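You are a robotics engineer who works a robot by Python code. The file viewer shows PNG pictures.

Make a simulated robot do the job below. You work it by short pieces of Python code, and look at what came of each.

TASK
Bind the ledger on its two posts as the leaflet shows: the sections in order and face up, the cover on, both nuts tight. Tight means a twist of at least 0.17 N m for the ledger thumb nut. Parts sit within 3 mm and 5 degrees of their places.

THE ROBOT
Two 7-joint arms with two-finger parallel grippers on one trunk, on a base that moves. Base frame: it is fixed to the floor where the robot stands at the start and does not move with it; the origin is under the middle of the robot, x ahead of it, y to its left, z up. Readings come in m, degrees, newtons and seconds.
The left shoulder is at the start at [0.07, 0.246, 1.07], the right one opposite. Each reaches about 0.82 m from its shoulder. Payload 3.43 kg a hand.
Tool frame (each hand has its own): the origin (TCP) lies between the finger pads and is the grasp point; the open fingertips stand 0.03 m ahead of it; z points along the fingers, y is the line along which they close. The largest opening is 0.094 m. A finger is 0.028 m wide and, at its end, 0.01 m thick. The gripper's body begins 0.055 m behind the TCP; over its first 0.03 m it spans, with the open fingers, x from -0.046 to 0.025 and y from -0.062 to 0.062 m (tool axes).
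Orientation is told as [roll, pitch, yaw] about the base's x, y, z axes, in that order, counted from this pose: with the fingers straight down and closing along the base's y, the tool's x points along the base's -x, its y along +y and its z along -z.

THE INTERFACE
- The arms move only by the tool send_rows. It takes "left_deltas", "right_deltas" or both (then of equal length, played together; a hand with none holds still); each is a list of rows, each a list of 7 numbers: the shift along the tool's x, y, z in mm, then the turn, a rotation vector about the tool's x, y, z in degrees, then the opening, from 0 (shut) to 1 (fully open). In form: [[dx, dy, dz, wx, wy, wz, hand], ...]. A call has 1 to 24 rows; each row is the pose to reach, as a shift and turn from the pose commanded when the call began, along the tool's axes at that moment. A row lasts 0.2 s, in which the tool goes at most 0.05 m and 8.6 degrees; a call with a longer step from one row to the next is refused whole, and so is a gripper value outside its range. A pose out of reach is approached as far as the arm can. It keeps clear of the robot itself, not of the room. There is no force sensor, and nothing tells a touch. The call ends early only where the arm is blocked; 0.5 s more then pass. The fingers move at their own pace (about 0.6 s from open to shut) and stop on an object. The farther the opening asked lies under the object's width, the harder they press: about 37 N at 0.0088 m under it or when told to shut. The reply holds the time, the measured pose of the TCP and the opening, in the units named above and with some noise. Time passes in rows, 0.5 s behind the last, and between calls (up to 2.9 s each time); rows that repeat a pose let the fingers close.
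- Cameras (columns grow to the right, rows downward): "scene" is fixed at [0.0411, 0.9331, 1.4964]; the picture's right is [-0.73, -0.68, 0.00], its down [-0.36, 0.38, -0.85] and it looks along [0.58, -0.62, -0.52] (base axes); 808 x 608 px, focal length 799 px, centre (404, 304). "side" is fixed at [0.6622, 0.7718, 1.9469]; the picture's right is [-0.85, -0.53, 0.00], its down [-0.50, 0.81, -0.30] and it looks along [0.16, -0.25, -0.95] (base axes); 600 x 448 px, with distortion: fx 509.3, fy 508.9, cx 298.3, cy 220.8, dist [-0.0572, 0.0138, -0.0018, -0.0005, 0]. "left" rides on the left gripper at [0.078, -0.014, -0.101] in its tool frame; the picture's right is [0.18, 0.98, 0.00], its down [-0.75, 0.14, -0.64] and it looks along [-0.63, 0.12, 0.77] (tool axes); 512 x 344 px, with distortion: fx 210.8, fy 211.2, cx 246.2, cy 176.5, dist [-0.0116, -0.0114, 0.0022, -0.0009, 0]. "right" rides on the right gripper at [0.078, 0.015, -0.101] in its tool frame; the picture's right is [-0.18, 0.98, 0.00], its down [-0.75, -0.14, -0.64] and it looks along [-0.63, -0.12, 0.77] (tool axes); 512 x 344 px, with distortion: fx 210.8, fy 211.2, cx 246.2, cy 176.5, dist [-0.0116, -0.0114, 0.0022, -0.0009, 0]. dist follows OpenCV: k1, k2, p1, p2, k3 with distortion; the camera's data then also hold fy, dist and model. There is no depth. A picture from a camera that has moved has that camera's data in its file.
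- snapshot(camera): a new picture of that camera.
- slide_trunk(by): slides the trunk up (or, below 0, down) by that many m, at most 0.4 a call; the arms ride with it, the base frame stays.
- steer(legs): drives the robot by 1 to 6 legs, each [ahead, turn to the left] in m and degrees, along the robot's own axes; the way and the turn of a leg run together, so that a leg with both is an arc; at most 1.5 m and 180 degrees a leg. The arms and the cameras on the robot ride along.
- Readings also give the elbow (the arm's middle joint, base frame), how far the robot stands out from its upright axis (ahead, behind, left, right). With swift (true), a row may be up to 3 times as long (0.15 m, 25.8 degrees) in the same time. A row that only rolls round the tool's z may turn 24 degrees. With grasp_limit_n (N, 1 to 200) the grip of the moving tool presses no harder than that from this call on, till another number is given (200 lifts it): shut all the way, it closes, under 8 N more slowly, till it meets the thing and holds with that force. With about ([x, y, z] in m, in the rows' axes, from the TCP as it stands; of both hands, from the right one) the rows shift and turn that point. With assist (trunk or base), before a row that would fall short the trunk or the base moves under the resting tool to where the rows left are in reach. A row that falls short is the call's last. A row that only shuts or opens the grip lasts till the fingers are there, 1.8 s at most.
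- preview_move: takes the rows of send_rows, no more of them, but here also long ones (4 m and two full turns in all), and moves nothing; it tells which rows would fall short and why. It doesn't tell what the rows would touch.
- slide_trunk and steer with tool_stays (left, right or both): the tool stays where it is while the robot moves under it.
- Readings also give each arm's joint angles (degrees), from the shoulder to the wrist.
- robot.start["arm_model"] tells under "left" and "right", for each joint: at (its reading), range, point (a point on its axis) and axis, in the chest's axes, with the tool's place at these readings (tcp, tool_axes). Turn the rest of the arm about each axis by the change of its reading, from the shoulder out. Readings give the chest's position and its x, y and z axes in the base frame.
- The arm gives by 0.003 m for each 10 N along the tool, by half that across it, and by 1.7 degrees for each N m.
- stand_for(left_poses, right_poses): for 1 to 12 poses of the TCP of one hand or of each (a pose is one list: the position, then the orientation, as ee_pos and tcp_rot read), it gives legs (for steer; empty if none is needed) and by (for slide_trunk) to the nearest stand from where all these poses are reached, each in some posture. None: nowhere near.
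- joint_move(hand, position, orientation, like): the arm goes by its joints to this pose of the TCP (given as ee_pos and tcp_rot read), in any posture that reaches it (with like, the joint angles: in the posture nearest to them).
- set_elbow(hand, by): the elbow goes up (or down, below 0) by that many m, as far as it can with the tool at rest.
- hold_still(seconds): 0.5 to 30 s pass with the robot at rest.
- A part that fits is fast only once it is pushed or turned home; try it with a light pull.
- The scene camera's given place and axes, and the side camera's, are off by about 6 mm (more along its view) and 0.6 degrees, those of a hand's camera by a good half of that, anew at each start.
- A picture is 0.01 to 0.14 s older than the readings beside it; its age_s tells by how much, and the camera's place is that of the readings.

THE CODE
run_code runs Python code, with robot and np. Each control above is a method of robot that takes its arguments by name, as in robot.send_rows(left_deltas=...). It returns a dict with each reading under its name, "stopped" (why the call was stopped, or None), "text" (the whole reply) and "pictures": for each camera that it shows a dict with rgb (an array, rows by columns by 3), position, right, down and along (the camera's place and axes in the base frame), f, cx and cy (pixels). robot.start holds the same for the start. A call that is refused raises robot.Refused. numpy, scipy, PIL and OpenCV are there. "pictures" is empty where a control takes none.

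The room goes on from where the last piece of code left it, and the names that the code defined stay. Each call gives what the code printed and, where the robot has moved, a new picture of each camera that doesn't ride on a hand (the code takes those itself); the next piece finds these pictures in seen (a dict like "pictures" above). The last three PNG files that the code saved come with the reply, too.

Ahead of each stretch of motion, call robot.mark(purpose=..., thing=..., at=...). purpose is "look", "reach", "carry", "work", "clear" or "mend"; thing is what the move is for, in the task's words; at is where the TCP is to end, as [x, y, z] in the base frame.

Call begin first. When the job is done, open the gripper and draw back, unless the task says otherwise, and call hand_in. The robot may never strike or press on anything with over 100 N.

Request:
begin()

```text
The code runs in /workdir/runs/start0.
clock: 0.0
left_ee_pos: [0.3803, 0.462, 1.1096]
left_tcp_rot: [0.0, 0.0, 0.0]
left_gripper_width: 0.0943
left_joint angles: [169.6, -7.4, -43.3, 101.5, 39.8, -90.9, -18.6]
left_elbow: [0.1452, 0.228, 1.3524]
right_ee_pos: [0.3583, 0.0097, 1.0587]
right_tcp_rot: [-0.1, 0.0, 0.0]
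right_gripper_width: 0.0941
right_joint angles: [133.6, 19.8, 78.9, 106.0, 98.8, 102.1, -131.6]
right_elbow: [0.2772, -0.3186, 1.2614]
trunk travel left (down, up): [-0.65, 0.19]
robot x, y, heading: [-0.0003, 0.0037, -0.1]
stands out: [0.433, 0.272, 0.523, 0.377]
chest position: [-0.0005, -0.0002, 1.0703]
chest axes: [[1.0, 0.0, -0.0001], [0.0, 1.0, -0.0001], [0.0001, 0.0001, 1.0]]
at 0 s; pictures: scene, side
```

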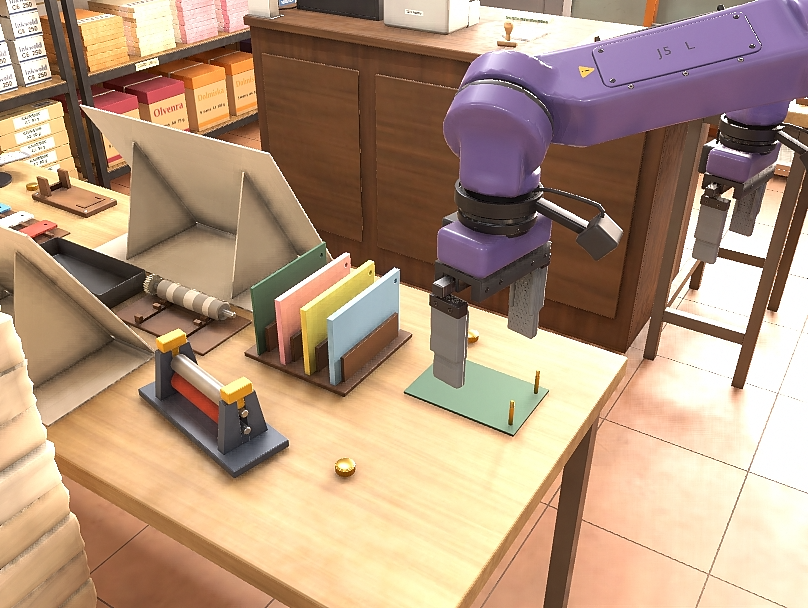

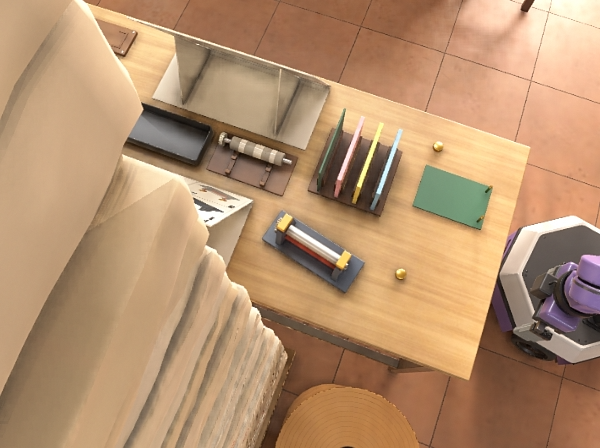

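```python
from PIL import Image
import json
print(robot.start.keys())
print(robot.start['text'])
print(json.dumps(robot.start['arm_model'],default=str))
P={}
for c in ['scene','side','left','right']:
    r=robot.snapshot(camera=c)
    P[c]=r['pictures'][c]
    print(c,{k:v for k,v in P[c].items() if k!='rgb'})
for c in ['left','right']:
    Image.fromarray(P[c]['rgb']).resize((1024,688),Image.LANCZOS).save(c+'.png')
Image.fromarray(P['scene']['rgb']).resize((1616,1216),Image.LANCZOS).save('scene.png')
```

```text
dict_keys(['stopped', 'text', 'clock', 'left_ee_pos', 'left_tcp_rot', 'left_gripper_width', 'left_joint angles', 'left_elbow', 'right_ee_pos', 'right_tcp_rot', 'right_gripper_width', 'right_joint angles', 'right_elbow', 'trunk travel left (down, up)', 'robot x, y, heading', 'stands out', 'chest position', 'chest axes', 'pictures', 'arm_model'])
clock: 0.0
left_ee_pos: [0.3803, 0.462, 1.1096]
left_tcp_rot: [0.0, 0.0, 0.0]
left_gripper_width: 0.0943
left_joint angles: [169.6, -7.4, -43.3, 101.5, 39.8, -90.9, -18.6]
left_elbow: [0.1452, 0.228, 1.3524]
right_ee_pos: [0.3583, 0.0097, 1.0587]
right_tcp_rot: [-0.1, 0.0, 0.0]
right_gripper_width: 0.0941
right_joint angles: [133.6, 19.8, 78.9, 106.0, 98.8, 102.1, -131.6]
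right_elbow: [0.2772, -0.3186, 1.2614]
trunk travel left (down, up): [-0.65, 0.19]
robot x, y, heading: [-0.0003, 0.0037, -0.1]
stands out: [0.433, 0.272, 0.523, 0.377]
chest position: [-0.0005, -0.0002, 1.0703]
chest axes: [[1.0, 0.0, -0.0001], [0.0, 1.0, -0.0001], [0.0001, 0.0001, 1.0]]
{"left": {"at": [169.6, -7.39, -43.34, 101.48, 39.8, -90.9, -18.58], "range": [[-66.0, 170.0], [-23.0, 147.0], [-147.0, 147.0], [2.0, 144.0], [-164.0, 164.0], [-164.0, 164.0], [-172.0, 172.0]], "point": [[0.0699, 0.177, 0.0001], [0.0699, 0.2462, 0.0001], [0.0854, 0.235, 0.0848], [0.1434, 0.2291, 0.2812], [0.2258, 0.3035, 0.2839], [0.3807, 0.461, 0.2298], [0.3807, 0.461, 0.1748]], "axis": [[0.0, -1.0, -0.0001], [-0.9836, 0.0, 0.1804], [-0.1789, 0.1287, -0.9754], [-0.6582, 0.7212, 0.2159], [-0.6811, -0.6926, 0.2376], [0.2751, -0.8211, 0.5001], [-0.0008, -0.0003, 1.0]], "slides": [false, false, false, false, false, false, false], "tcp": [0.3808, 0.4611, 0.0398], "tool_axes": [[-1.0, 0.0005, -0.0008], [0.0005, 1.0, 0.0003], [0.0008, 0.0003, -1.0]]}, "right": {"at": [133.55, 19.77, 78.86, 105.95, 98.83, 102.08, -131.65], "range": [[-66.0, 170.0], [-23.0, 147.0], [-147.0, 147.0], [2.0, 144.0], [-164.0, 164.0], [-164.0, 164.0], [-172.0, 172.0]], "point": [[0.0699, -0.1772, 0.0001], [0.0699, -0.2464, 0.0001], [0.1291, -0.2758, 0.0564], [0.2784, -0.317, 0.1904], [0.3193, -0.2141, 0.1997], [0.3584, 0.0089, 0.1786], [0.3584, 0.009, 0.1236]], "axis": [[0.0, -1.0, -0.0001], [0.6891, 0.0001, -0.7247], [0.6819, -0.3383, 0.6485], [-0.6288, 0.1818, 0.7561], [0.1719, 0.9807, -0.0928], [-0.6465, 0.5759, -0.5004], [0.0006, 0.0003, -1.0]], "slides": [false, false, false, false, false, false, false], "tcp": [0.3585, 0.009, -0.0114], "tool_axes": [[-1.0, 0.0005, -0.0006], [0.0005, 1.0, 0.0003], [0.0006, 0.0003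, -1.0]]}}
scene {'position': array([0.0411, 0.9331, 1.4964]), 'right': array([-0.7324, -0.6809,  0.    ]), 'down': array([-0.3565,  0.3834, -0.852 ]), 'along': array([ 0.5802, -0.624 , -0.5235]), 'f': 799.3, 'cx': 404.0, 'cy': 304.0, 'age_s': 0.081}
side {'position': array([0.6622, 0.7718, 1.9469]), 'right': array([-0.8489, -0.5285,  0.    ]), 'down': array([-0.5043,  0.8101, -0.2991]), 'along': array([ 0.1581, -0.2539, -0.9542]), 'f': 509.3, 'cx': 298.3, 'cy': 220.8, 'fy': 508.9, 'dist': array([-0.0572,  0.0138, -0.0018, -0.0005,  0.    ]), 'model': 'radial', 'age_s': 0.076}
left {'position': array([0.3024, 0.448 , 1.2091]), 'right': array([-1.832e-01,  9.831e-01, -1.000e-04]), 'down': array([0.7535, 0.1405, 0.6422]), 'along': array([ 0.6314,  0.1176, -0.7665]), 'f': 210.8, 'cx': 246.2, 'cy': 176.5, 'fy': 211.2, 'dist': array([-0.0116, -0.0114,  0.0022, -0.0009,  0.    ]), 'model': 'radial', 'age_s': 0.07}
right {'position': array([0.2821, 0.0232, 1.1575]), 'right': array([0.1839, 0.9829, 0.0017]), 'down': array([ 0.753 , -0.142 ,  0.6426]), 'along': array([ 0.6319, -0.1168, -0.7662]), 'f': 210.8, 'cx': 246.2, 'cy': 176.5, 'fy': 211.2, 'dist': array([-0.0116, -0.0114,  0.0022, -0.0009,  0.    ]), 'model': 'radial', 'age_s': 0.094}
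at 0 s; pictures: left.png, right.png, scene.png
```

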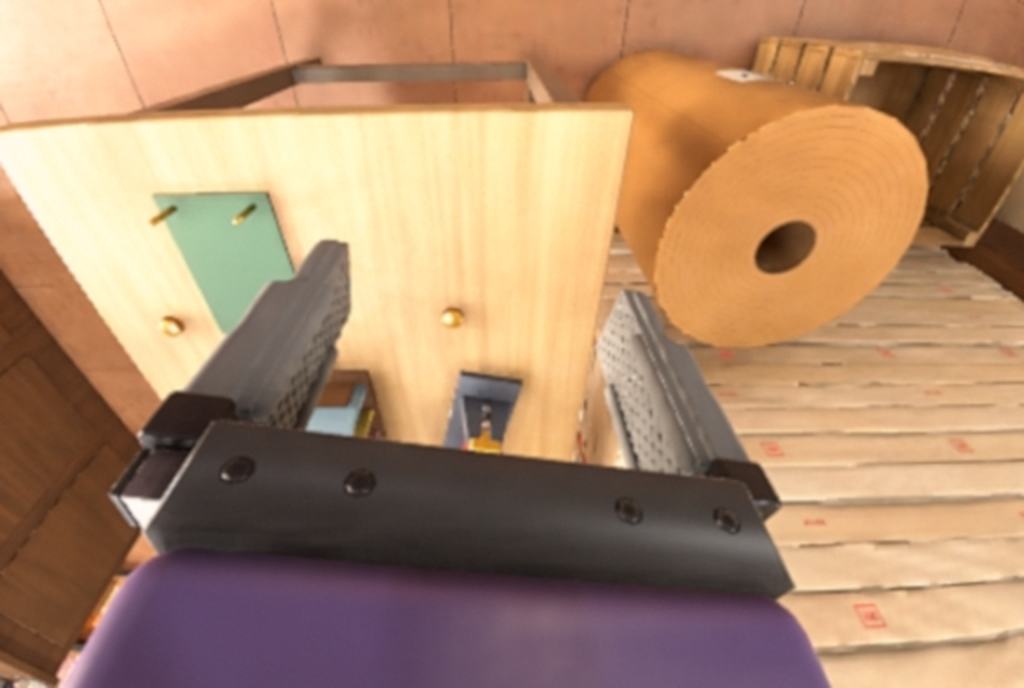

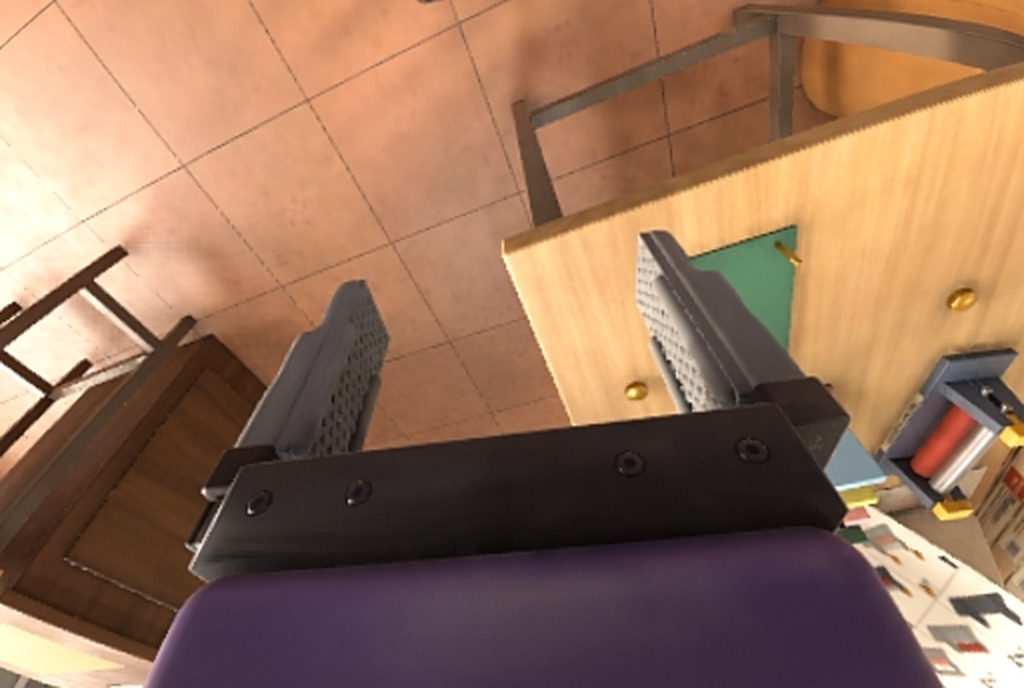

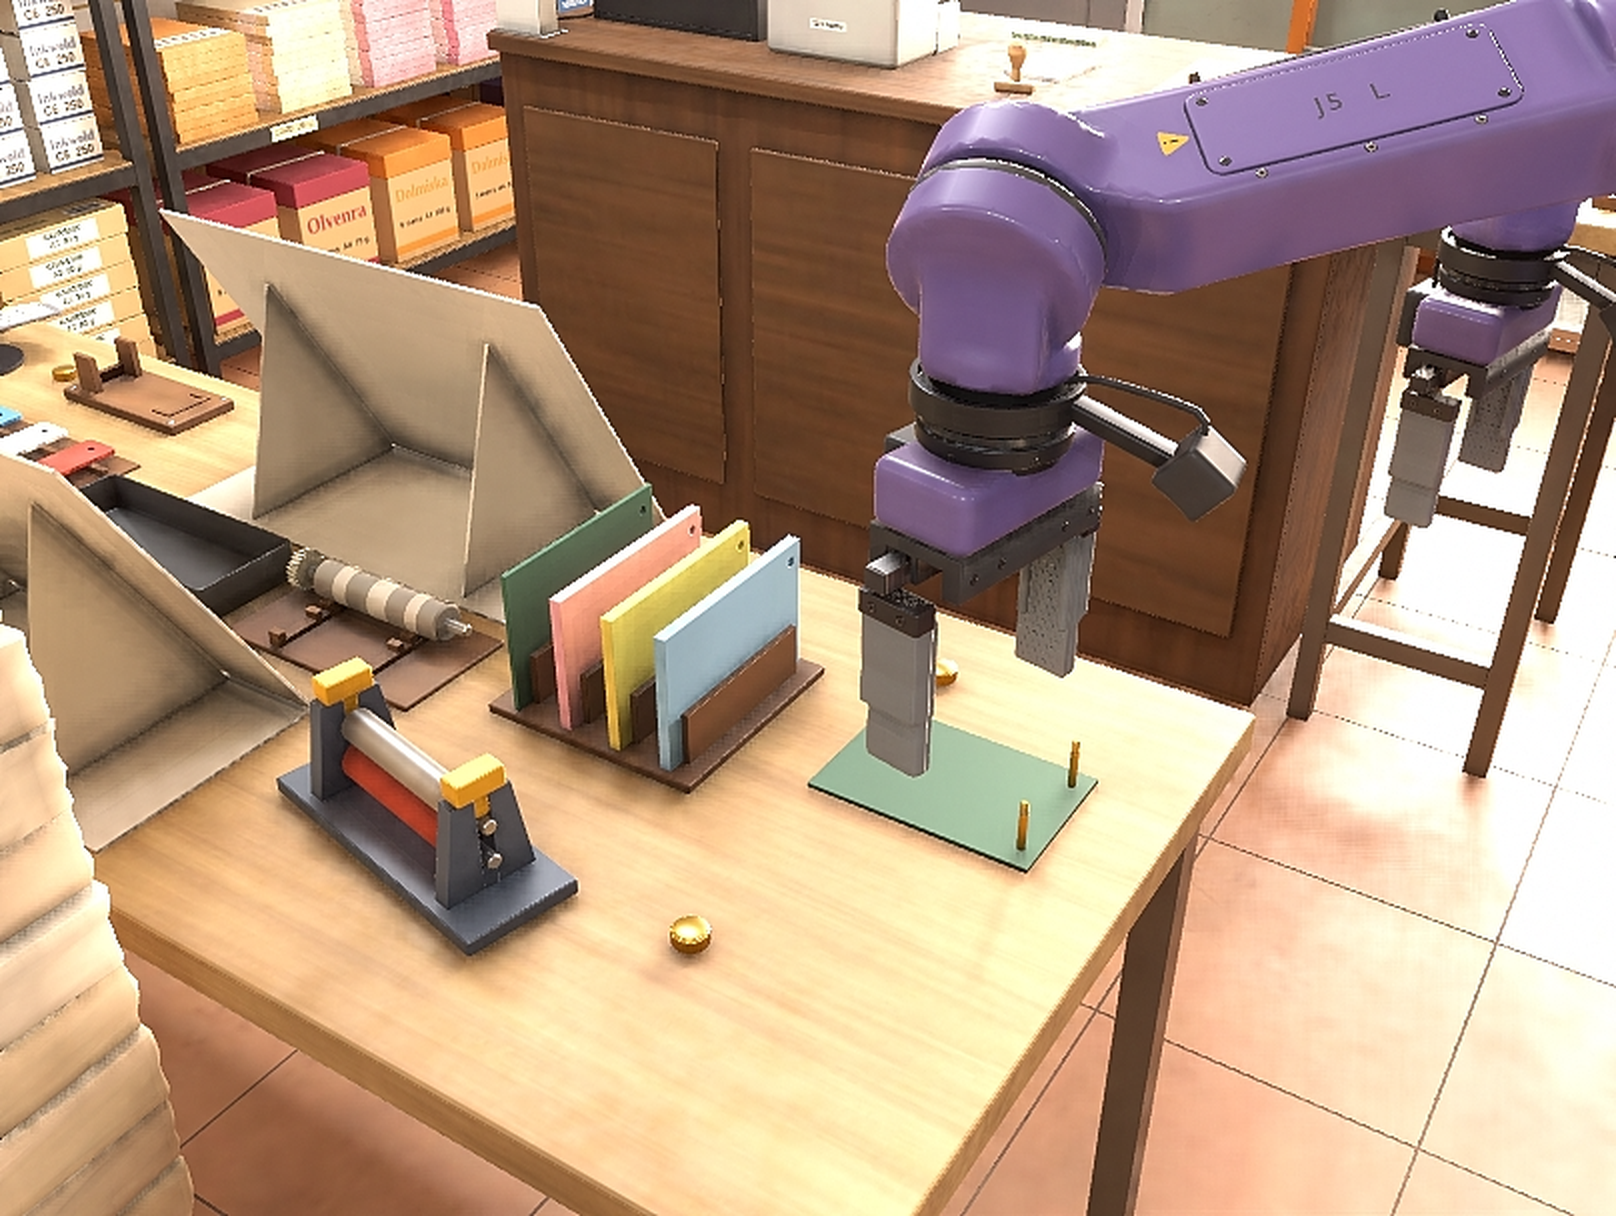

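```python
import cv2
from scipy.spatial.transform import Rotation as Rot
def camR(p): return np.array([p['right'],p['down'],p['along']],float)
def KD(p):
    K=np.array([[p['f'],0,p['cx']],[0,p.get('fy',p['f']),p['cy']],[0,0,1.]])
    D=np.array(p.get('dist',np.zeros(5)),float)
    return K,D
def ray(p,u,v):
    K,D=KD(p)
    n=cv2.undistortPointsIter(np.array([[[u,v]]],float),K,D,None,None,(3,100,1e-10))[0,0]
    d=camR(p).T@np.array([n[0],n[1],1.]); return np.array(p['position'],float),d/np.linalg.norm(d)
def proj(p,X):
    K,D=KD(p); X=np.atleast_2d(np.array(X,float))
    Xc=(X-np.array(p['position']))@camR(p).T
    return cv2.projectPoints(Xc,np.zeros(3),np.zeros(3),K,D)[0][:,0]
def onz(p,u,v,z):
    o,d=ray(p,u,v); return o+d*(z-o[2])/d[2]
def tri(obs):
    A=np.zeros((3,3));b=np.zeros(3)
    rs=[ray(*o) for o in obs]
    for o,d in rs:
        M=np.eye(3)-np.outer(d,d);A+=M;b+=M@o
    X=np.linalg.solve(A,b)
    return X,[float(np.linalg.norm(np.cross(X-o,d))) for o,d in rs]
def crop(p,box,s,name,grid=None):
    rgb=p['rgb'] if isinstance(p,dict) else p
    x0,y0,x1,y1=box
    im=cv2.resize(rgb[y0:y1,x0:x1],None,fx=s,fy=s,interpolation=cv2.INTER_CUBIC)
    if grid:
        im=im.copy()
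        for x in range((x0//grid+1)*grid,x1,grid):
            X=int((x-x0+0.5)*s); cv2.line(im,(X,0),(X,8),(0,0,255),1); cv2.putText(im,str(x),(X-12,20),0,0.4,(0,0,255),1)
        for y in range((y0//grid+1)*grid,y1,grid):
            Y=int((y-y0+0.5)*s); cv2.line(im,(0,Y),(8,Y),(0,0,255),1); cv2.putText(im,str(y),(10,Y+4),0,0.4,(0,0,255),1)
    Image.fromarray(im).save(name); return im
crop(P['side'],(290,90,540,320),5,'a.png',10)
crop(P['side'],(130,20,350,280),5,'b.png',10)
crop(P['scene'],(230,220,580,500),4,'c.png',20)
```

```text
at 0 s; pictures: a.png, b.png, c.png
```

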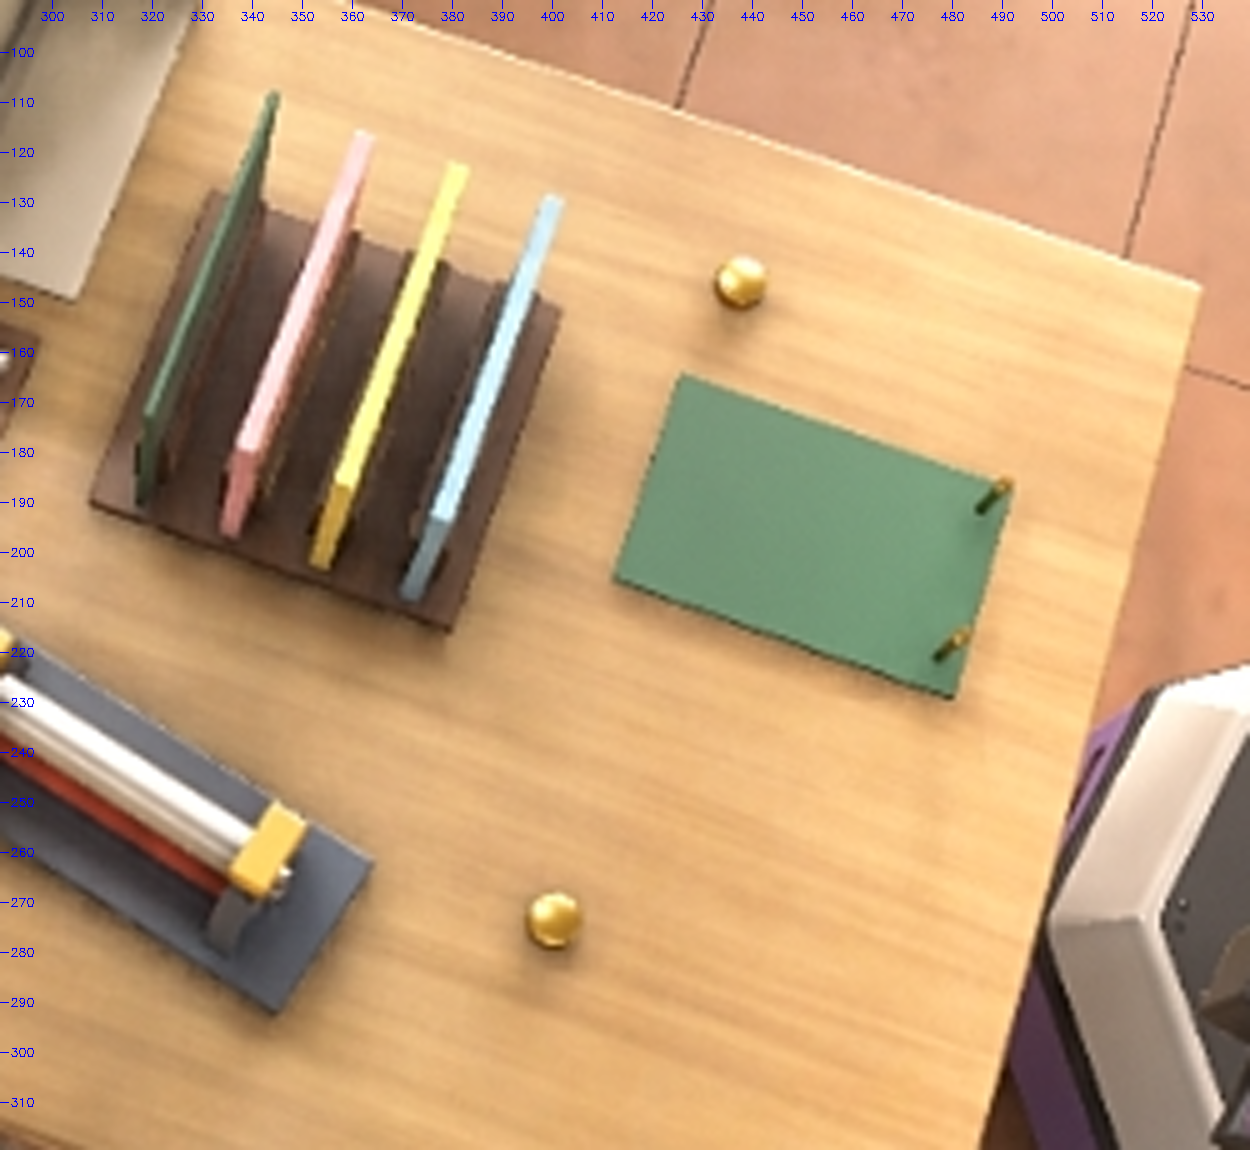

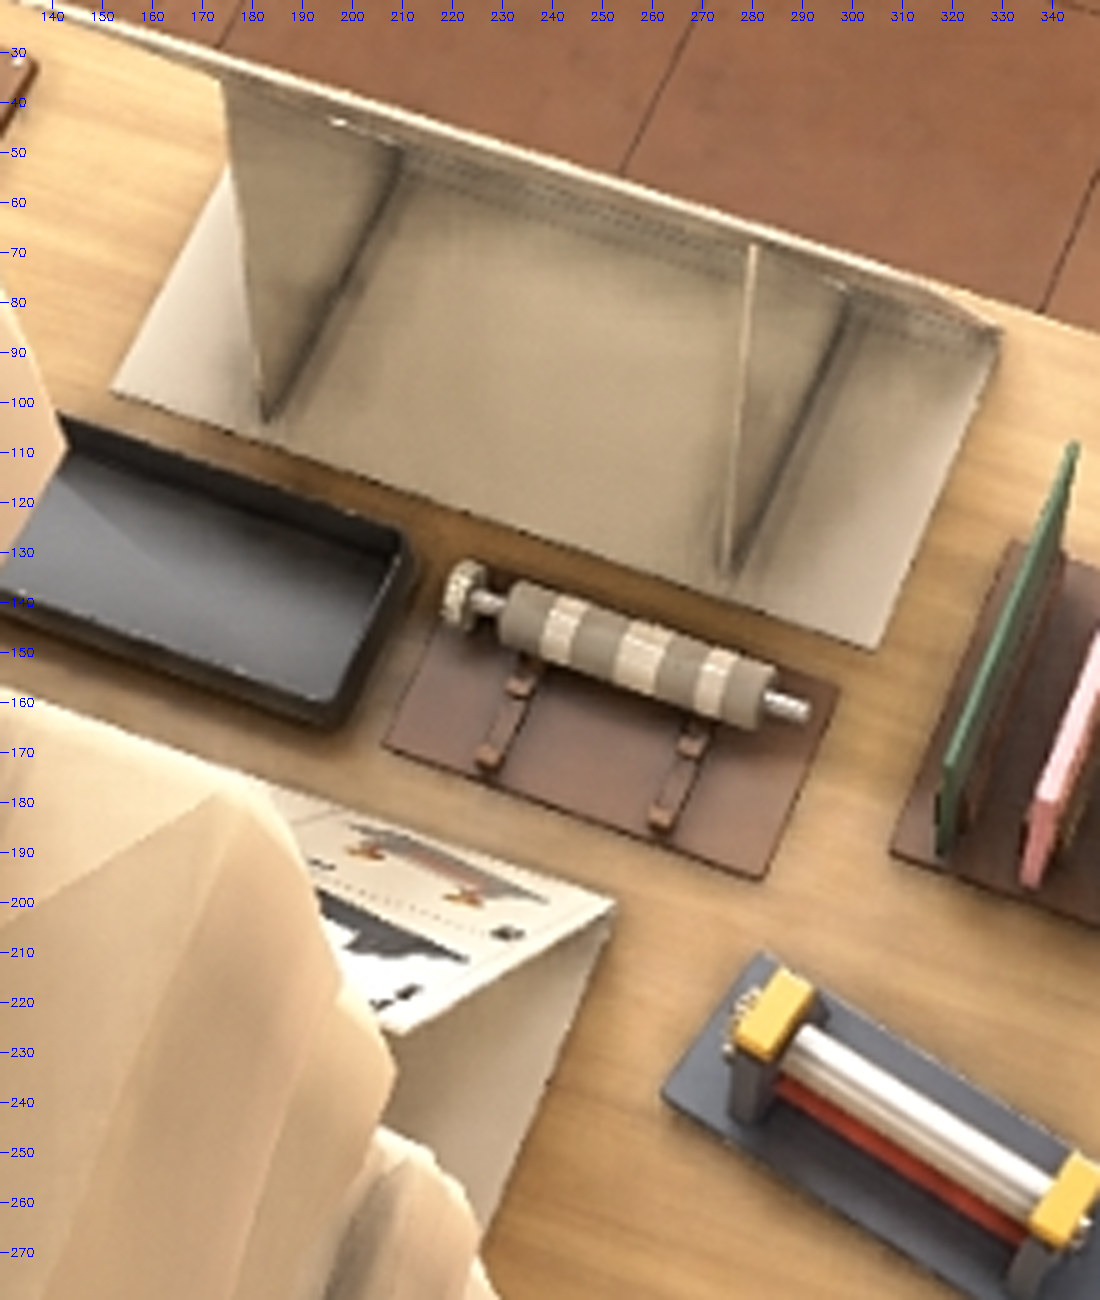

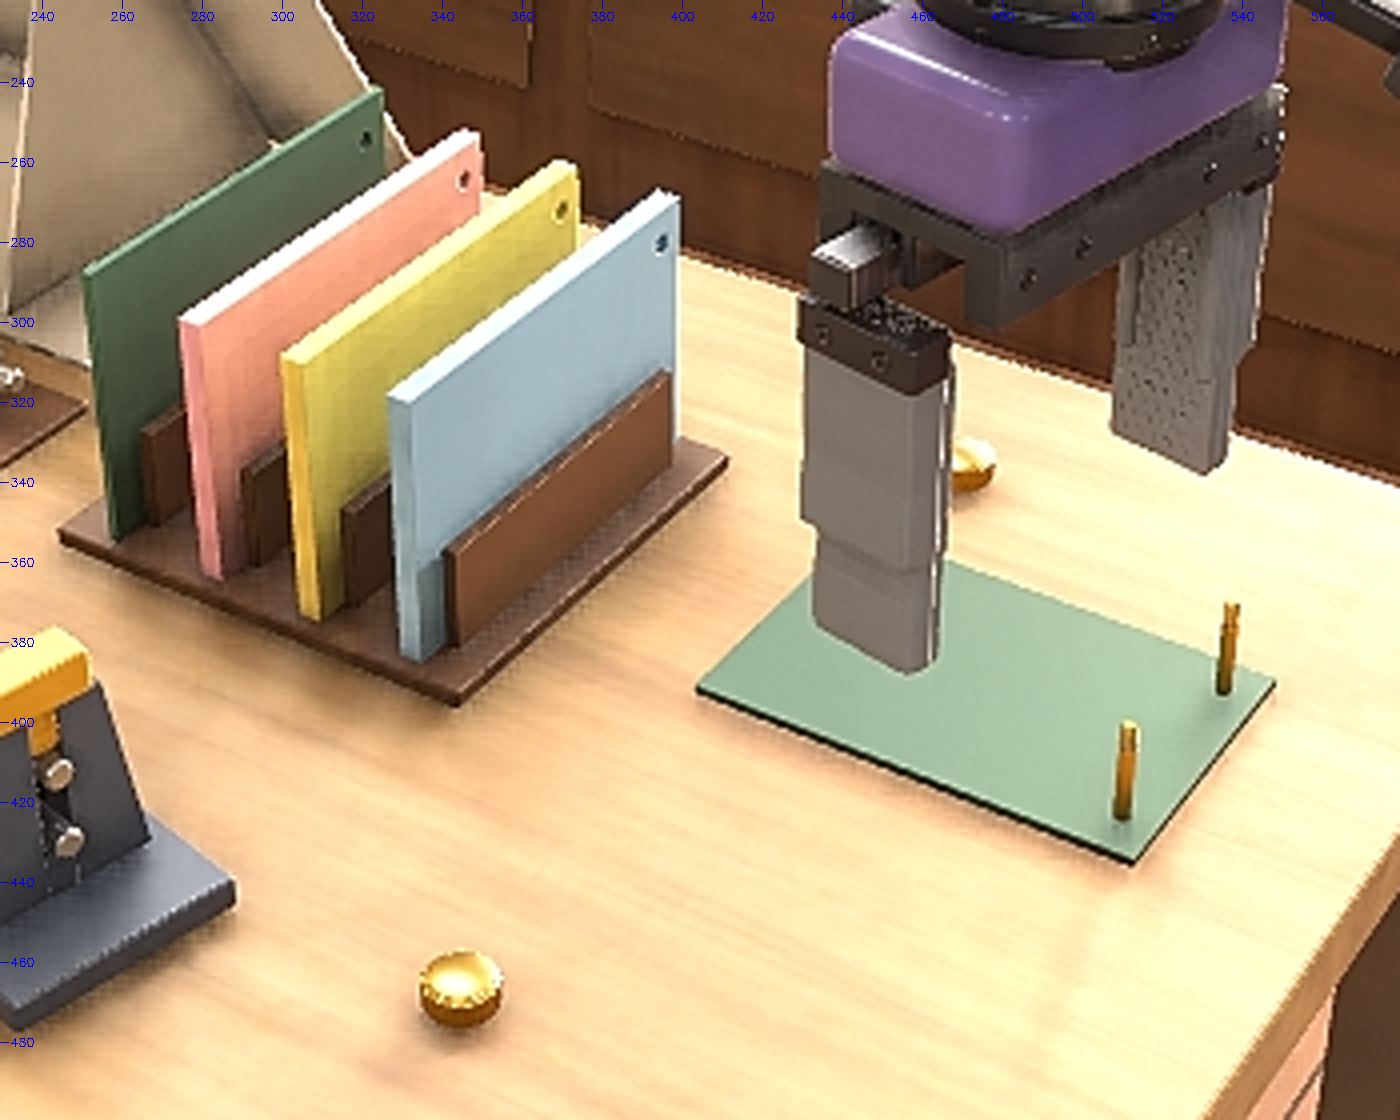

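```python
np.set_printoptions(precision=4,suppress=True,linewidth=160)
def S(x,y): return (P['side'],290+x/5-0.5,90+y/5-0.5)
def C(x,y): return (P['scene'],230+x/4-0.5,220+y/4-0.5)
def L(x,y): return (P['left'],x/2-0.5,y/2-0.5)
def Rr(x,y): return (P['right'],x/2-0.5,y/2-0.5)
pts={
'base near-left':[S(954,697),C(1132,860),L(270,192)],
'base near-right':[S(1014,486),C(1276,682),L(152,193)],
'base far-left':[S(615,577),C(697,686)],
'postL top':[S(964,635),C(1129,724),L(234,222)],
'postL bot':[S(939,657),C(1123,816),L(253,207)],
'postR top':[S(1006,484),C(1232,605),L(152,221)],
'postR bot':[S(981,510),C(1224,690),L(174,208)],
'nutL':[S(555,918),C(461,978),L(453,318),Rr(962,298)],
'nutR':[S(743,281),C(966,458),L(171,326),Rr(637,391)],
'blue top L':[S(440,518),C(400,397)],
'blue top R':[S(553,198),C(670,194)],
'yel top L':[S(340,484),C(291,358)],
'yel top R':[S(458,165),C(566,162)],
'pink top L':[S(245,450),C(189,319)],
'pink top R':[S(365,131),C(470,131)],
'green top L':[S(149,414),C(88,273)],
'green top R':[S(274,92),C(378,90)],
'blue bot L':[S(410,600),C(411,659)],
'rack c1':[S(451,628),C(457,697)],
'rack c2':[S(560,313),C(728,456)],
'rack c3':[S(91,500),C(60,531)],
'table corner':[S(1200,288),(P['scene'],626,357),Rr(504,241)],
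}
X={}
for k,o in pts.items():
    X[k],e=tri(o); print(k,X[k],np.round(e,4))
def SB(x,y): return (P['side'],130+x/5-0.5,20+y/5-0.5)
print(onz(*SB(875,648),0.86),onz(*SB(1000,330),0.86),onz(*SB(112,390),0.86),onz(*SB(615,905),0.86))
print(tri([SB(935,283),(P['scene'],270,152.5)]))
crop(P['right'],(400,230,512,344),8,'a.png',10)
```

```text
base near-left [0.4759 0.2633 0.8129] [0.0024 0.0033 0.0046]
base near-right [0.4974 0.149  0.8085] [0.0014 0.0034 0.004 ]
base far-left [0.6405 0.2924 0.8149] [0.0026 0.0026]
postL top [0.4913 0.2486 0.8517] [0.0025 0.0032 0.0021]
postL bot [0.4912 0.2481 0.8142] [0.0017 0.0029 0.0022]
postR top [0.506  0.1702 0.8477] [0.0021 0.0044 0.004 ]
postR bot [0.5061 0.1702 0.813 ] [0.0016 0.0036 0.0031]
nutL [0.5872 0.4508 0.8121] [0.0021 0.008  0.0032 0.0054]
nutR [0.6579 0.1236 0.8124] [0.0025 0.0073 0.0046 0.0041]
blue top L [0.7183 0.3544 0.9278] [0.0043 0.0043]
blue top R [0.7494 0.1928 0.9263] [0.0049 0.0049]
yel top L [0.7623 0.3636 0.9284] [0.0045 0.0045]
yel top R [0.7937 0.2019 0.9271] [0.0045 0.0045]
pink top L [0.8048 0.3724 0.9301] [0.0044 0.0044]
pink top R [0.8376 0.2093 0.9273] [0.0045 0.0045]
green top L [0.8475 0.3818 0.9352] [0.0045 0.0045]
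green top R [0.8814 0.2163 0.932 ] [0.0046 0.0046]
blue bot L [0.7168 0.356  0.8223] [0.003 0.003]
rack c1 [0.6939 0.3562 0.818 ] [0.0031 0.0031]
rack c2 [0.7264 0.1854 0.818 ] [0.0047 0.0047]
rack c3 [0.8695 0.391  0.8211] [0.0038 0.0038]
table corner [ 0.4573 -0.0004  0.803 ] [0.0059 0.006  0.0104]
[0.923  0.3255 0.86  ] [0.9609 0.1474 0.86  ] [1.3116 0.4038 0.86  ] [0.9558 0.4965 0.86  ]
(array([0.9326, 0.2636, 1.0772]), [0.0037481898495984245, 0.0037481898495983937])
at 0 s; pictures: a.png
```

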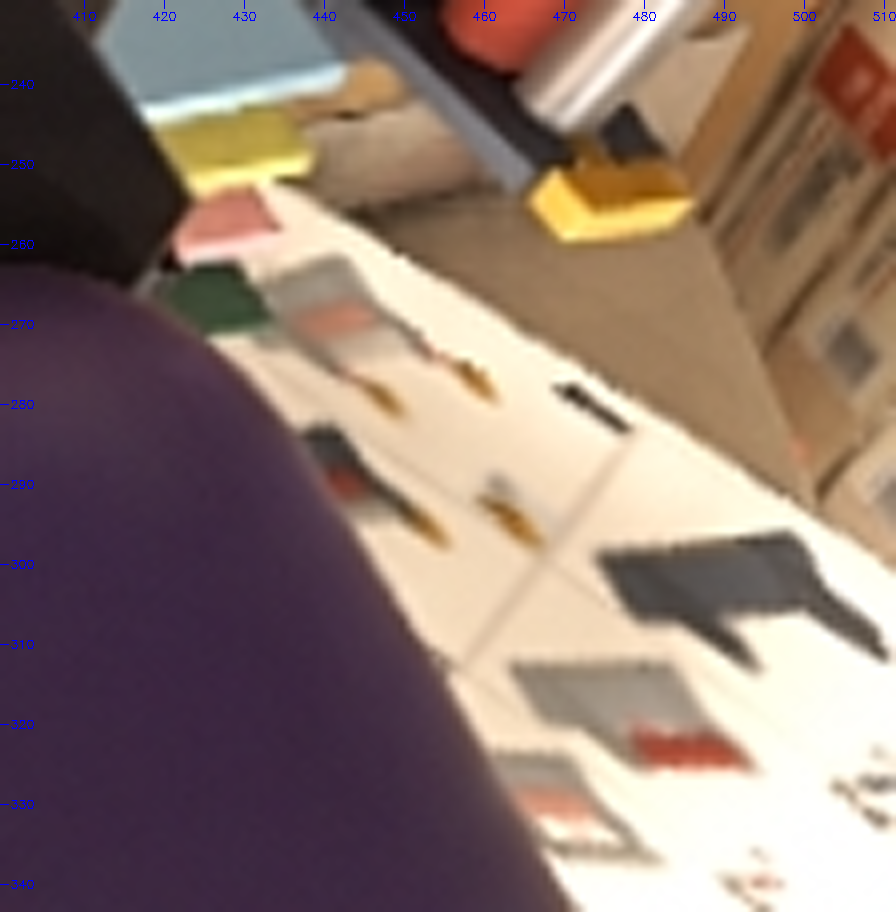

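```python
for nm,uv in {'a':(875,648),'b':(1000,330),'c':(112,390),'l2':(615,905)}.items(): print(nm,onz(*SB(*uv),0.812))
sc=P['scene']
print('L1 top far', tri([(P['side'],100,7),(sc,80,105)]))
print('L2 corner', onz(sc,155,354,0.812), onz(sc,47,426,0.812))
print('L2 top', tri([SB(400,1030),(sc,24,233)]))
for pt in [[0.9326,0.2636,1.0772],[0.97,0.12,0.812],[0.96,0.48,0.812],[0.93,0.62,1.07],[1.35,0.2,0.812],[1.32,0.34,1.077]]:
    print(pt,proj(P['right'],pt),proj(P['left'],pt),proj(sc,pt),proj(P['side'],pt))
crop(P['scene'],(0,100,340,440),4,'a.png',20)
crop(P['side'],(0,0,300,300),4,'b.png',20)
```

```text
a [0.9345 0.3058 0.812 ]
b [0.9741 0.1198 0.812 ]
c [1.3403 0.3876 0.812 ]
l2 [0.9688 0.4843 0.812 ]
L1 top far (array([1.4222, 0.3258, 1.0518]), [0.02444579668960924, 0.02444579668960933])
L2 corner [0.9738 0.4728 0.812 ] [0.9343 0.6594 0.812 ]
L2 top (array([0.9339, 0.6275, 1.0804]), [0.0050122803065438945, 0.005012280306544009])
[0.9326, 0.2636, 1.0772] [[408.0679 361.6943]] [[117.2627 335.3009]] [[267.5564 153.5185]] [[318.0556  74.9817]]
[0.97, 0.12, 0.812] [[313.684  263.0107]] [[110.5705 238.3933]] [[331.9082 269.978 ]] [[330.8364  86.2883]]
[0.96, 0.48, 0.812] [[430.9778 249.2236]] [[220.2462 248.0894]] [[155.8794 359.6862]] [[256.6088 200.8828]]
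[0.93, 0.62, 1.07] [[537.3456 321.9946]] [[267.7151 340.0397]] [[ 29.4383 241.0006]] [[216.7521 223.1337]]
[1.35, 0.2, 0.812] [[330.2577 303.8251]] [[148.5893 288.7436]] [[170.8463 220.4832]] [[191.7786  42.882 ]]
[1.32, 0.34, 1.077] [[394.8142 380.7031]] [[163.1637 366.1157]] [[ 84.1856 108.3306]] [[139.0876  17.6455]]
at 0 s; pictures: a.png, b.png
```

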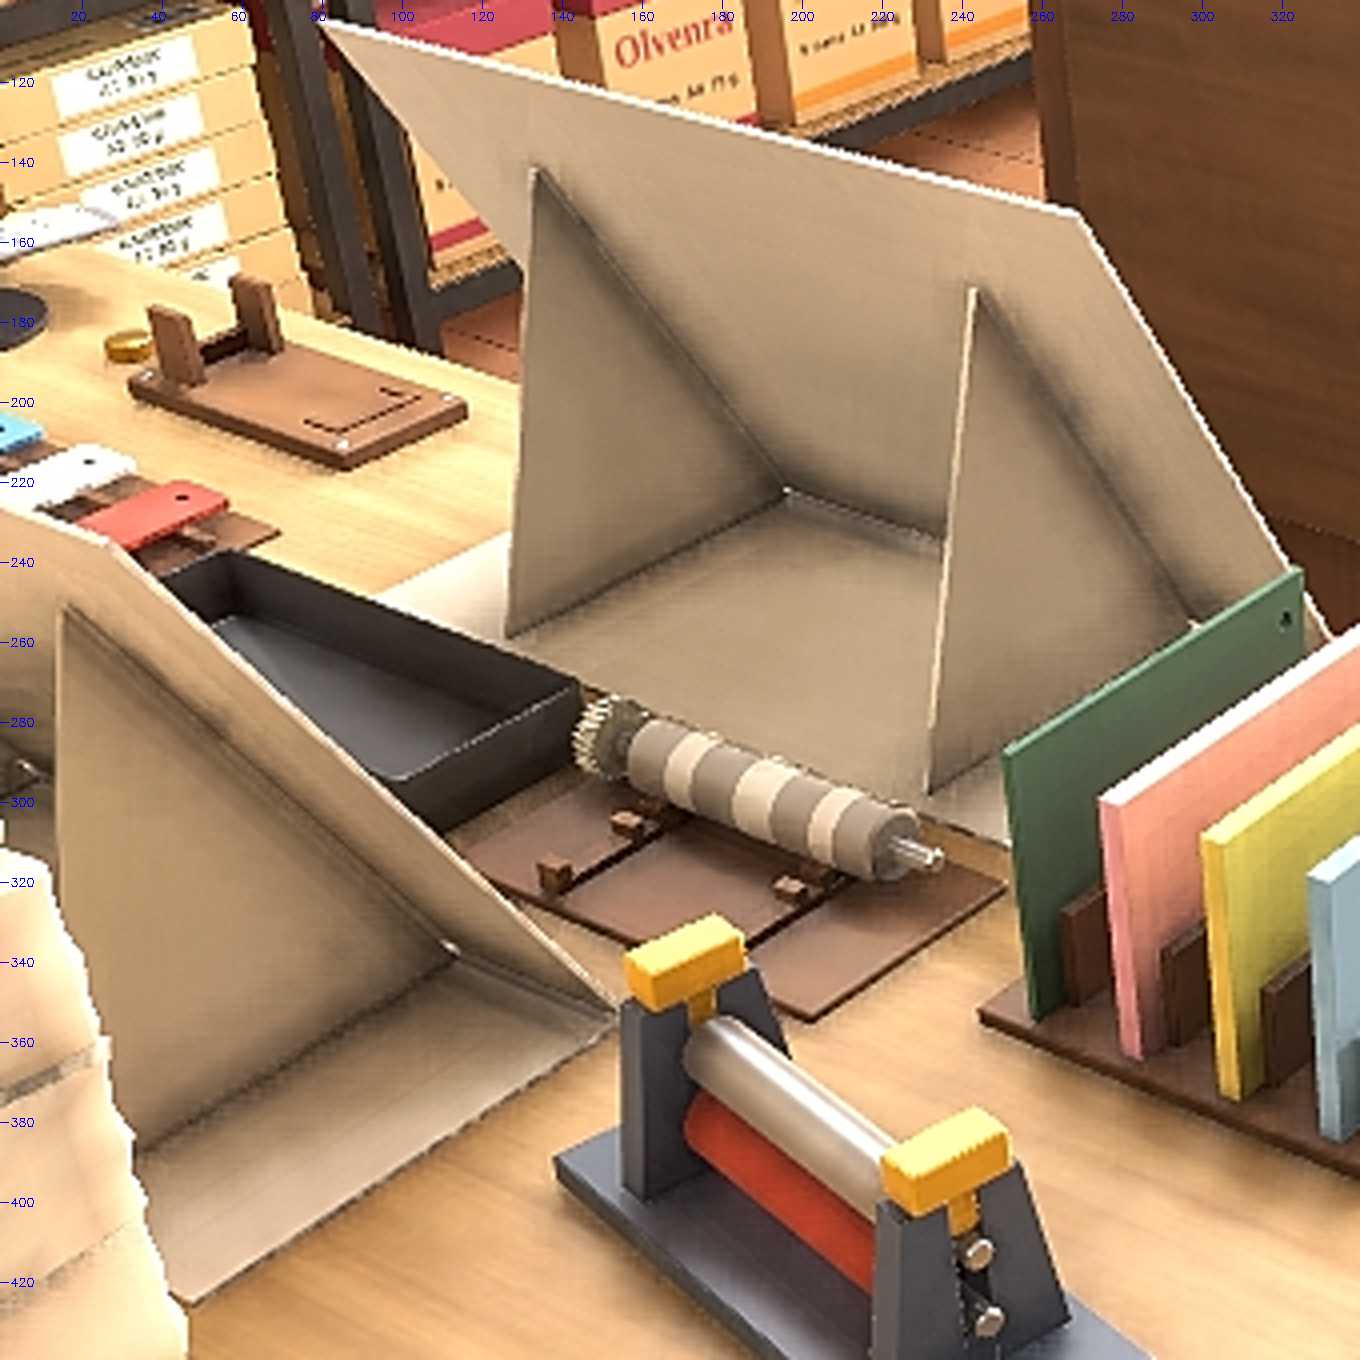

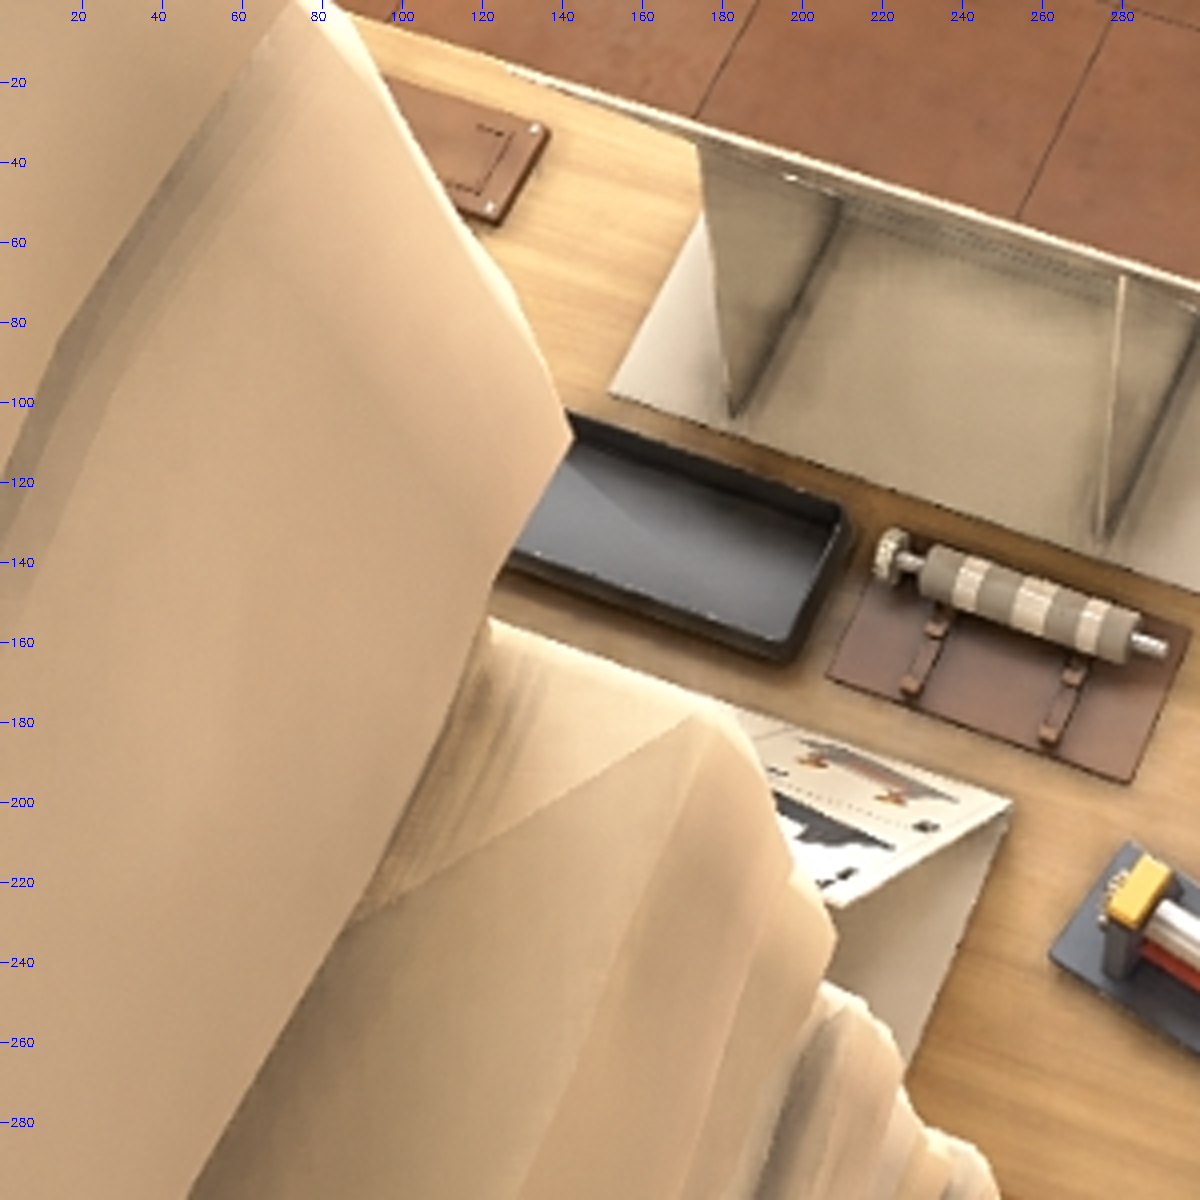

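```python
th=np.radians(10.6)
U=np.array([np.cos(th),np.sin(th),0]);V=np.array([-np.sin(th),np.cos(th),0]);Z=np.array([0,0,1.])
T_=np.array([U,V,Z])
def uv(X): return np.array(X)@T_.T
def xy(a): return np.array(a)@T_
for nm,p in {'counter corner':(628,353),'counter front':(500,315),'counter front2':(380,280),'stool1':(650,358),'stool2':(738,387),'stool3':(773,311),'stool4':(695,289),'shelf':(105,190)}.items():
    w=onz(sc,*p,0); print(nm,w,uv(w))
for nm,p in {'leg':(545,225),'legtop':(520,103)}.items():
    w=onz(*Rr(*p),0); print(nm,w,uv(w))
for p in [(215,335),(190,325),(123,250),(0,610),(272,375)]:
    w=onz(*Rr(*p),0); print('R floor',p,w,uv(w))
for p in [(529.5,147),(470,379),(330,86),(100,7),(260,305)]:
    w=onz(P['side'],*p,0.81); print('table',p,w,uv(w))
for p in [(626,357),(458,607),(400,283),(20,160),(60,456)]:
    w=onz(sc,*p,0.81); print('table sc',p,w,uv(w))
for k in X: print(k,uv(X[k]))
crop(P['side'],(440,180,600,400),5,'a.png',20)
```

```text
counter corner [ 0.9588 -1.1236  0.    ] [ 0.7358 -1.2808  0.    ]
counter front [ 1.4036 -1.0254  0.    ] [ 1.191  -1.2661  0.    ]
counter front2 [ 1.883  -0.9154  0.    ] [ 1.6825 -1.2461  0.    ]
stool1 [ 0.8928 -1.1469  0.    ] [ 0.6666 -1.2915  0.    ]
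stool2 [ 0.6209 -1.1911  0.    ] [ 0.3912 -1.285   0.    ]
stool3 [ 0.7146 -1.7019  0.    ] [ 0.3893 -1.8043  0.    ]
stool4 [ 0.9853 -1.6589  0.    ] [ 0.6634 -1.8118  0.    ]
shelf [ 3.4101 -0.6452  0.    ] [ 3.2332 -1.2614  0.    ]
leg [0.7913 0.0803 0.    ] [ 0.7926 -0.0667  0.    ]
legtop [0.4748 0.0546 0.    ] [ 0.4768 -0.0336  0.    ]
R floor (215, 335) [ 0.9718 -1.0849  0.    ] [ 0.7556 -1.2452  0.    ]
R floor (190, 325) [ 0.9166 -1.1442  0.    ] [ 0.6905 -1.2933  0.    ]
R floor (123, 250) [ 0.6272 -1.1709  0.    ] [ 0.4011 -1.2663  0.    ]
R floor (0, 610) [ 3.1598 -4.6285  0.    ] [ 2.2545 -5.1308  0.    ]
R floor (272, 375) [ 1.1826 -0.986   0.    ] [ 0.9811 -1.1868  0.    ]
table (529.5, 147) [0.4644 0.0031 0.81  ] [ 0.457  -0.0824  0.81  ]
table (470, 379) [0.3466 0.5777 0.81  ] [0.447  0.5041 0.81  ]
table (330, 86) [0.9728 0.1192 0.81  ] [ 0.9782 -0.0618  0.81  ]
table (100, 7) [1.6369 0.2352 0.81  ] [ 1.6522 -0.07    0.81  ]
table (260, 305) [0.819  0.6816 0.81  ] [0.9304 0.5193 0.81  ]
table sc (626, 357) [0.459  0.0009 0.81  ] [ 0.4514 -0.0836  0.81  ]
table sc (458, 607) [0.3619 0.5077 0.81  ] [0.4491 0.4324 0.81  ]
table sc (400, 283) [0.8537 0.0692 0.81  ] [ 0.8518 -0.089   0.81  ]
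table sc (20, 160) [1.8893 0.2542 0.81  ] [ 1.9038 -0.0977  0.81  ]
table sc (60, 456) [0.8698 0.6747 0.81  ] [0.979  0.5032 0.81  ]
base near-left [0.5162 0.1712 0.8129]
base near-right [0.5163 0.0549 0.8085]
base far-left [0.6833 0.1696 0.8149]
postL top [0.5286 0.154  0.8517]
postL bot [0.5284 0.1535 0.8142]
postR top [0.5286 0.0742 0.8477]
postR bot [0.5287 0.0742 0.813 ]
nutL [0.6601 0.3351 0.8121]
nutR [0.6694 0.0004 0.8124]
blue top L [0.7712 0.2163 0.9278]
blue top R [0.7721 0.0517 0.9263]
yel top L [0.8162 0.2172 0.9284]
yel top R [0.8173 0.0524 0.9271]
pink top L [0.8596 0.218  0.9301]
pink top R [0.8618 0.0516 0.9273]
green top L [0.9033 0.2193 0.9352]
green top R [0.9061 0.0505 0.932 ]
blue bot L [0.7701 0.2181 0.8223]
rack c1 [0.7476 0.2225 0.818 ]
rack c2 [0.7481 0.0486 0.818 ]
rack c3 [0.9266 0.2244 0.8211]
table corner [ 0.4494 -0.0845  0.803 ]
at 0 s; pictures: a.png
```

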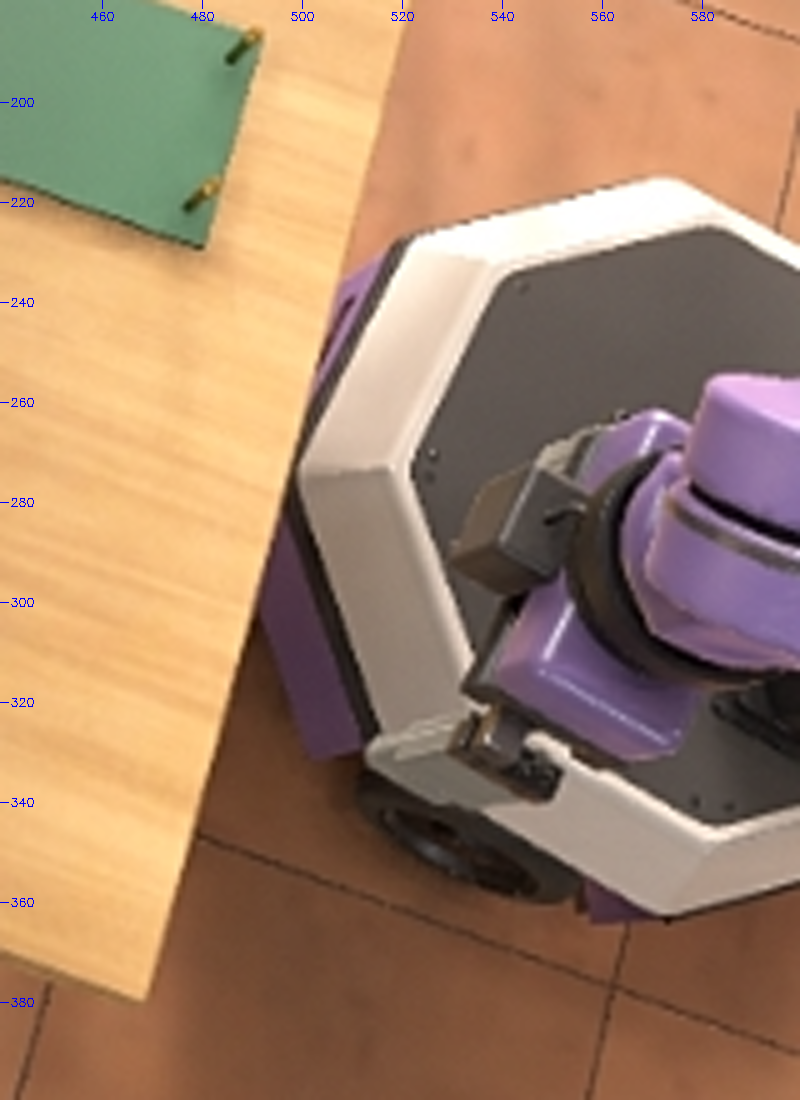

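```python
from scipy.optimize import least_squares
AM=robot.start['arm_model']
R0=np.diag([-1.,1,-1])
def rpy2R(r): return Rot.from_euler('xyz',r,degrees=True).as_matrix()@R0
def R2rpy(R): return Rot.from_matrix(R@R0.T).as_euler('xyz',degrees=True)
def fk(h,q,full=False):
    m=AM[h]; R=np.eye(3);t=np.zeros(3);pts=[]
    for i in range(7):
        a=np.array(m['axis'][i]);a=a/np.linalg.norm(a);p=np.array(m['point'][i])
        pts.append(R@p+t)
        Ri=Rot.from_rotvec(a*np.radians(q[i]-m['at'][i])).as_matrix()
        t=t+R@(p-Ri@p);R=R@Ri
    pos=R@np.array(m['tcp'])+t; Rt=R@np.array(m['tool_axes']).T
    return (pos,Rt,pts) if full else (pos,Rt)
def chest(stand):
    u,v,hd,z=stand
    return xy([u,v,z]),Rot.from_euler('z',np.radians(hd)+th).as_matrix()
def ik(h,pos,R,ch,q0,w=0.0005):
    cp,cR=ch; pl=cR.T@(pos-cp);Rl=cR.T@R
    rg=np.array(AM[h]['range']);q0=np.clip(q0,rg[:,0]+.1,rg[:,1]-.1)
    def f(q):
        p,Rt=fk(h,q)
        return np.r_[(p-pl)*100,Rot.from_matrix(Rt@Rl.T).as_rotvec()*20,(q-q0)*w]
    s=least_squares(f,q0,bounds=(rg[:,0],rg[:,1]),max_nfev=60)
    return s.x,np.linalg.norm(s.fun[:6])
def Rzx(z,x):
    z=np.array(z,float);z/=np.linalg.norm(z);x=np.array(x,float);x=x-z*(x@z);x/=np.linalg.norm(x)
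    return np.array([x,np.cross(z,x),z]).T
Rpick=Rzx(V,Z);Rplace=Rzx(U,V)
print(R2rpy(Rpick),R2rpy(Rplace))
poses=[list(xy([0.772,0.036,0.885]))+list(R2rpy(Rpick)),list(xy([0.905,0.036,0.885]))+list(R2rpy(Rpick)),list(xy([0.503,0.113,0.84]))+list(R2rpy(Rplace))]
print(robot.stand_for(left_poses=poses)['text'])
print(robot.stand_for(right_poses=poses)['text'])
rng=np.random.default_rng(0)
def multi(h,pos,R,ch,n=12):
    rg=np.array(AM[h]['range']);out=[]
    for i in range(n):
        q,e=ik(h,pos,R,ch,rng.uniform(rg[:,0],rg[:,1])*0.8)
        if e<0.05: out.append(q)
    return out
st=(0.72,-0.5,90,1.12);ch=chest(st)
for p in poses:
    print('pose')
    for q in multi('left',np.array(p[:3]),rpy2R(p[3:]),ch,10):
        print(np.round(q),uv(ch[0]+ch[1]@fk('left',q,True)[2][3]))
```

```text
solution.py:74: UserWarning: Gimbal lock detected. Setting third angle to zero since it is not possible to uniquely determine all angles.
[79.4 90.   0. ] [ 90.    0.  -79.4]
legs: [[0.0, -36.9], [0.375, 0.0], [0.0, 21.9]]
by: -0.1
legs: [[0.15, 0.0], [0.0, 60.0]]
by: -0.1
pose
[  97.  -10.   43.   94. -128. -118.   -1.] [ 0.5464 -0.1486  1.1336]
[ 63.  10.  77.  94. -65. 111.  68.] [ 0.4509 -0.1754  0.9811]
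[  77.    5.   63.   94. -155. -118.  -24.] [ 0.4745 -0.1501  1.0406]
[ 18.   3. 121.  94. -87.  72.  57.] [ 0.486  -0.3262  0.8485]
[  81.    3.   59.   94. -149. -119.  -19.] [ 0.4855 -0.1456  1.0599]
[ 31.   9. 108.  94. 149. -86. -71.] [ 0.4577 -0.2719  0.8763]
pose
[ 45. -16.  95.  63. -76.  94.  66.] [ 0.583  -0.2377  0.931 ]
[  76.  -23.   59.   63. -146. -109.  -27.] [ 0.6104 -0.1849  1.0432]
[ 33. -19. 109.  63. 140. -84. -68.] [ 0.5934 -0.2778  0.9028]
[ 23. -23. 121.  63. 121. -73. -74.] [ 0.6104 -0.315   0.8903]
[ 47. -16.  93.  63. 164. -96. -56.] [ 0.5826 -0.2325  0.9362]
[ 23. -23. 121.  63. 121. -73. -74.] [ 0.6104 -0.315   0.8903]
[ 76. -23.  59.  63. -36. 109.  83.] [ 0.6104 -0.1848  1.0433]
pose
at 0 s; pictures: scene, side
```

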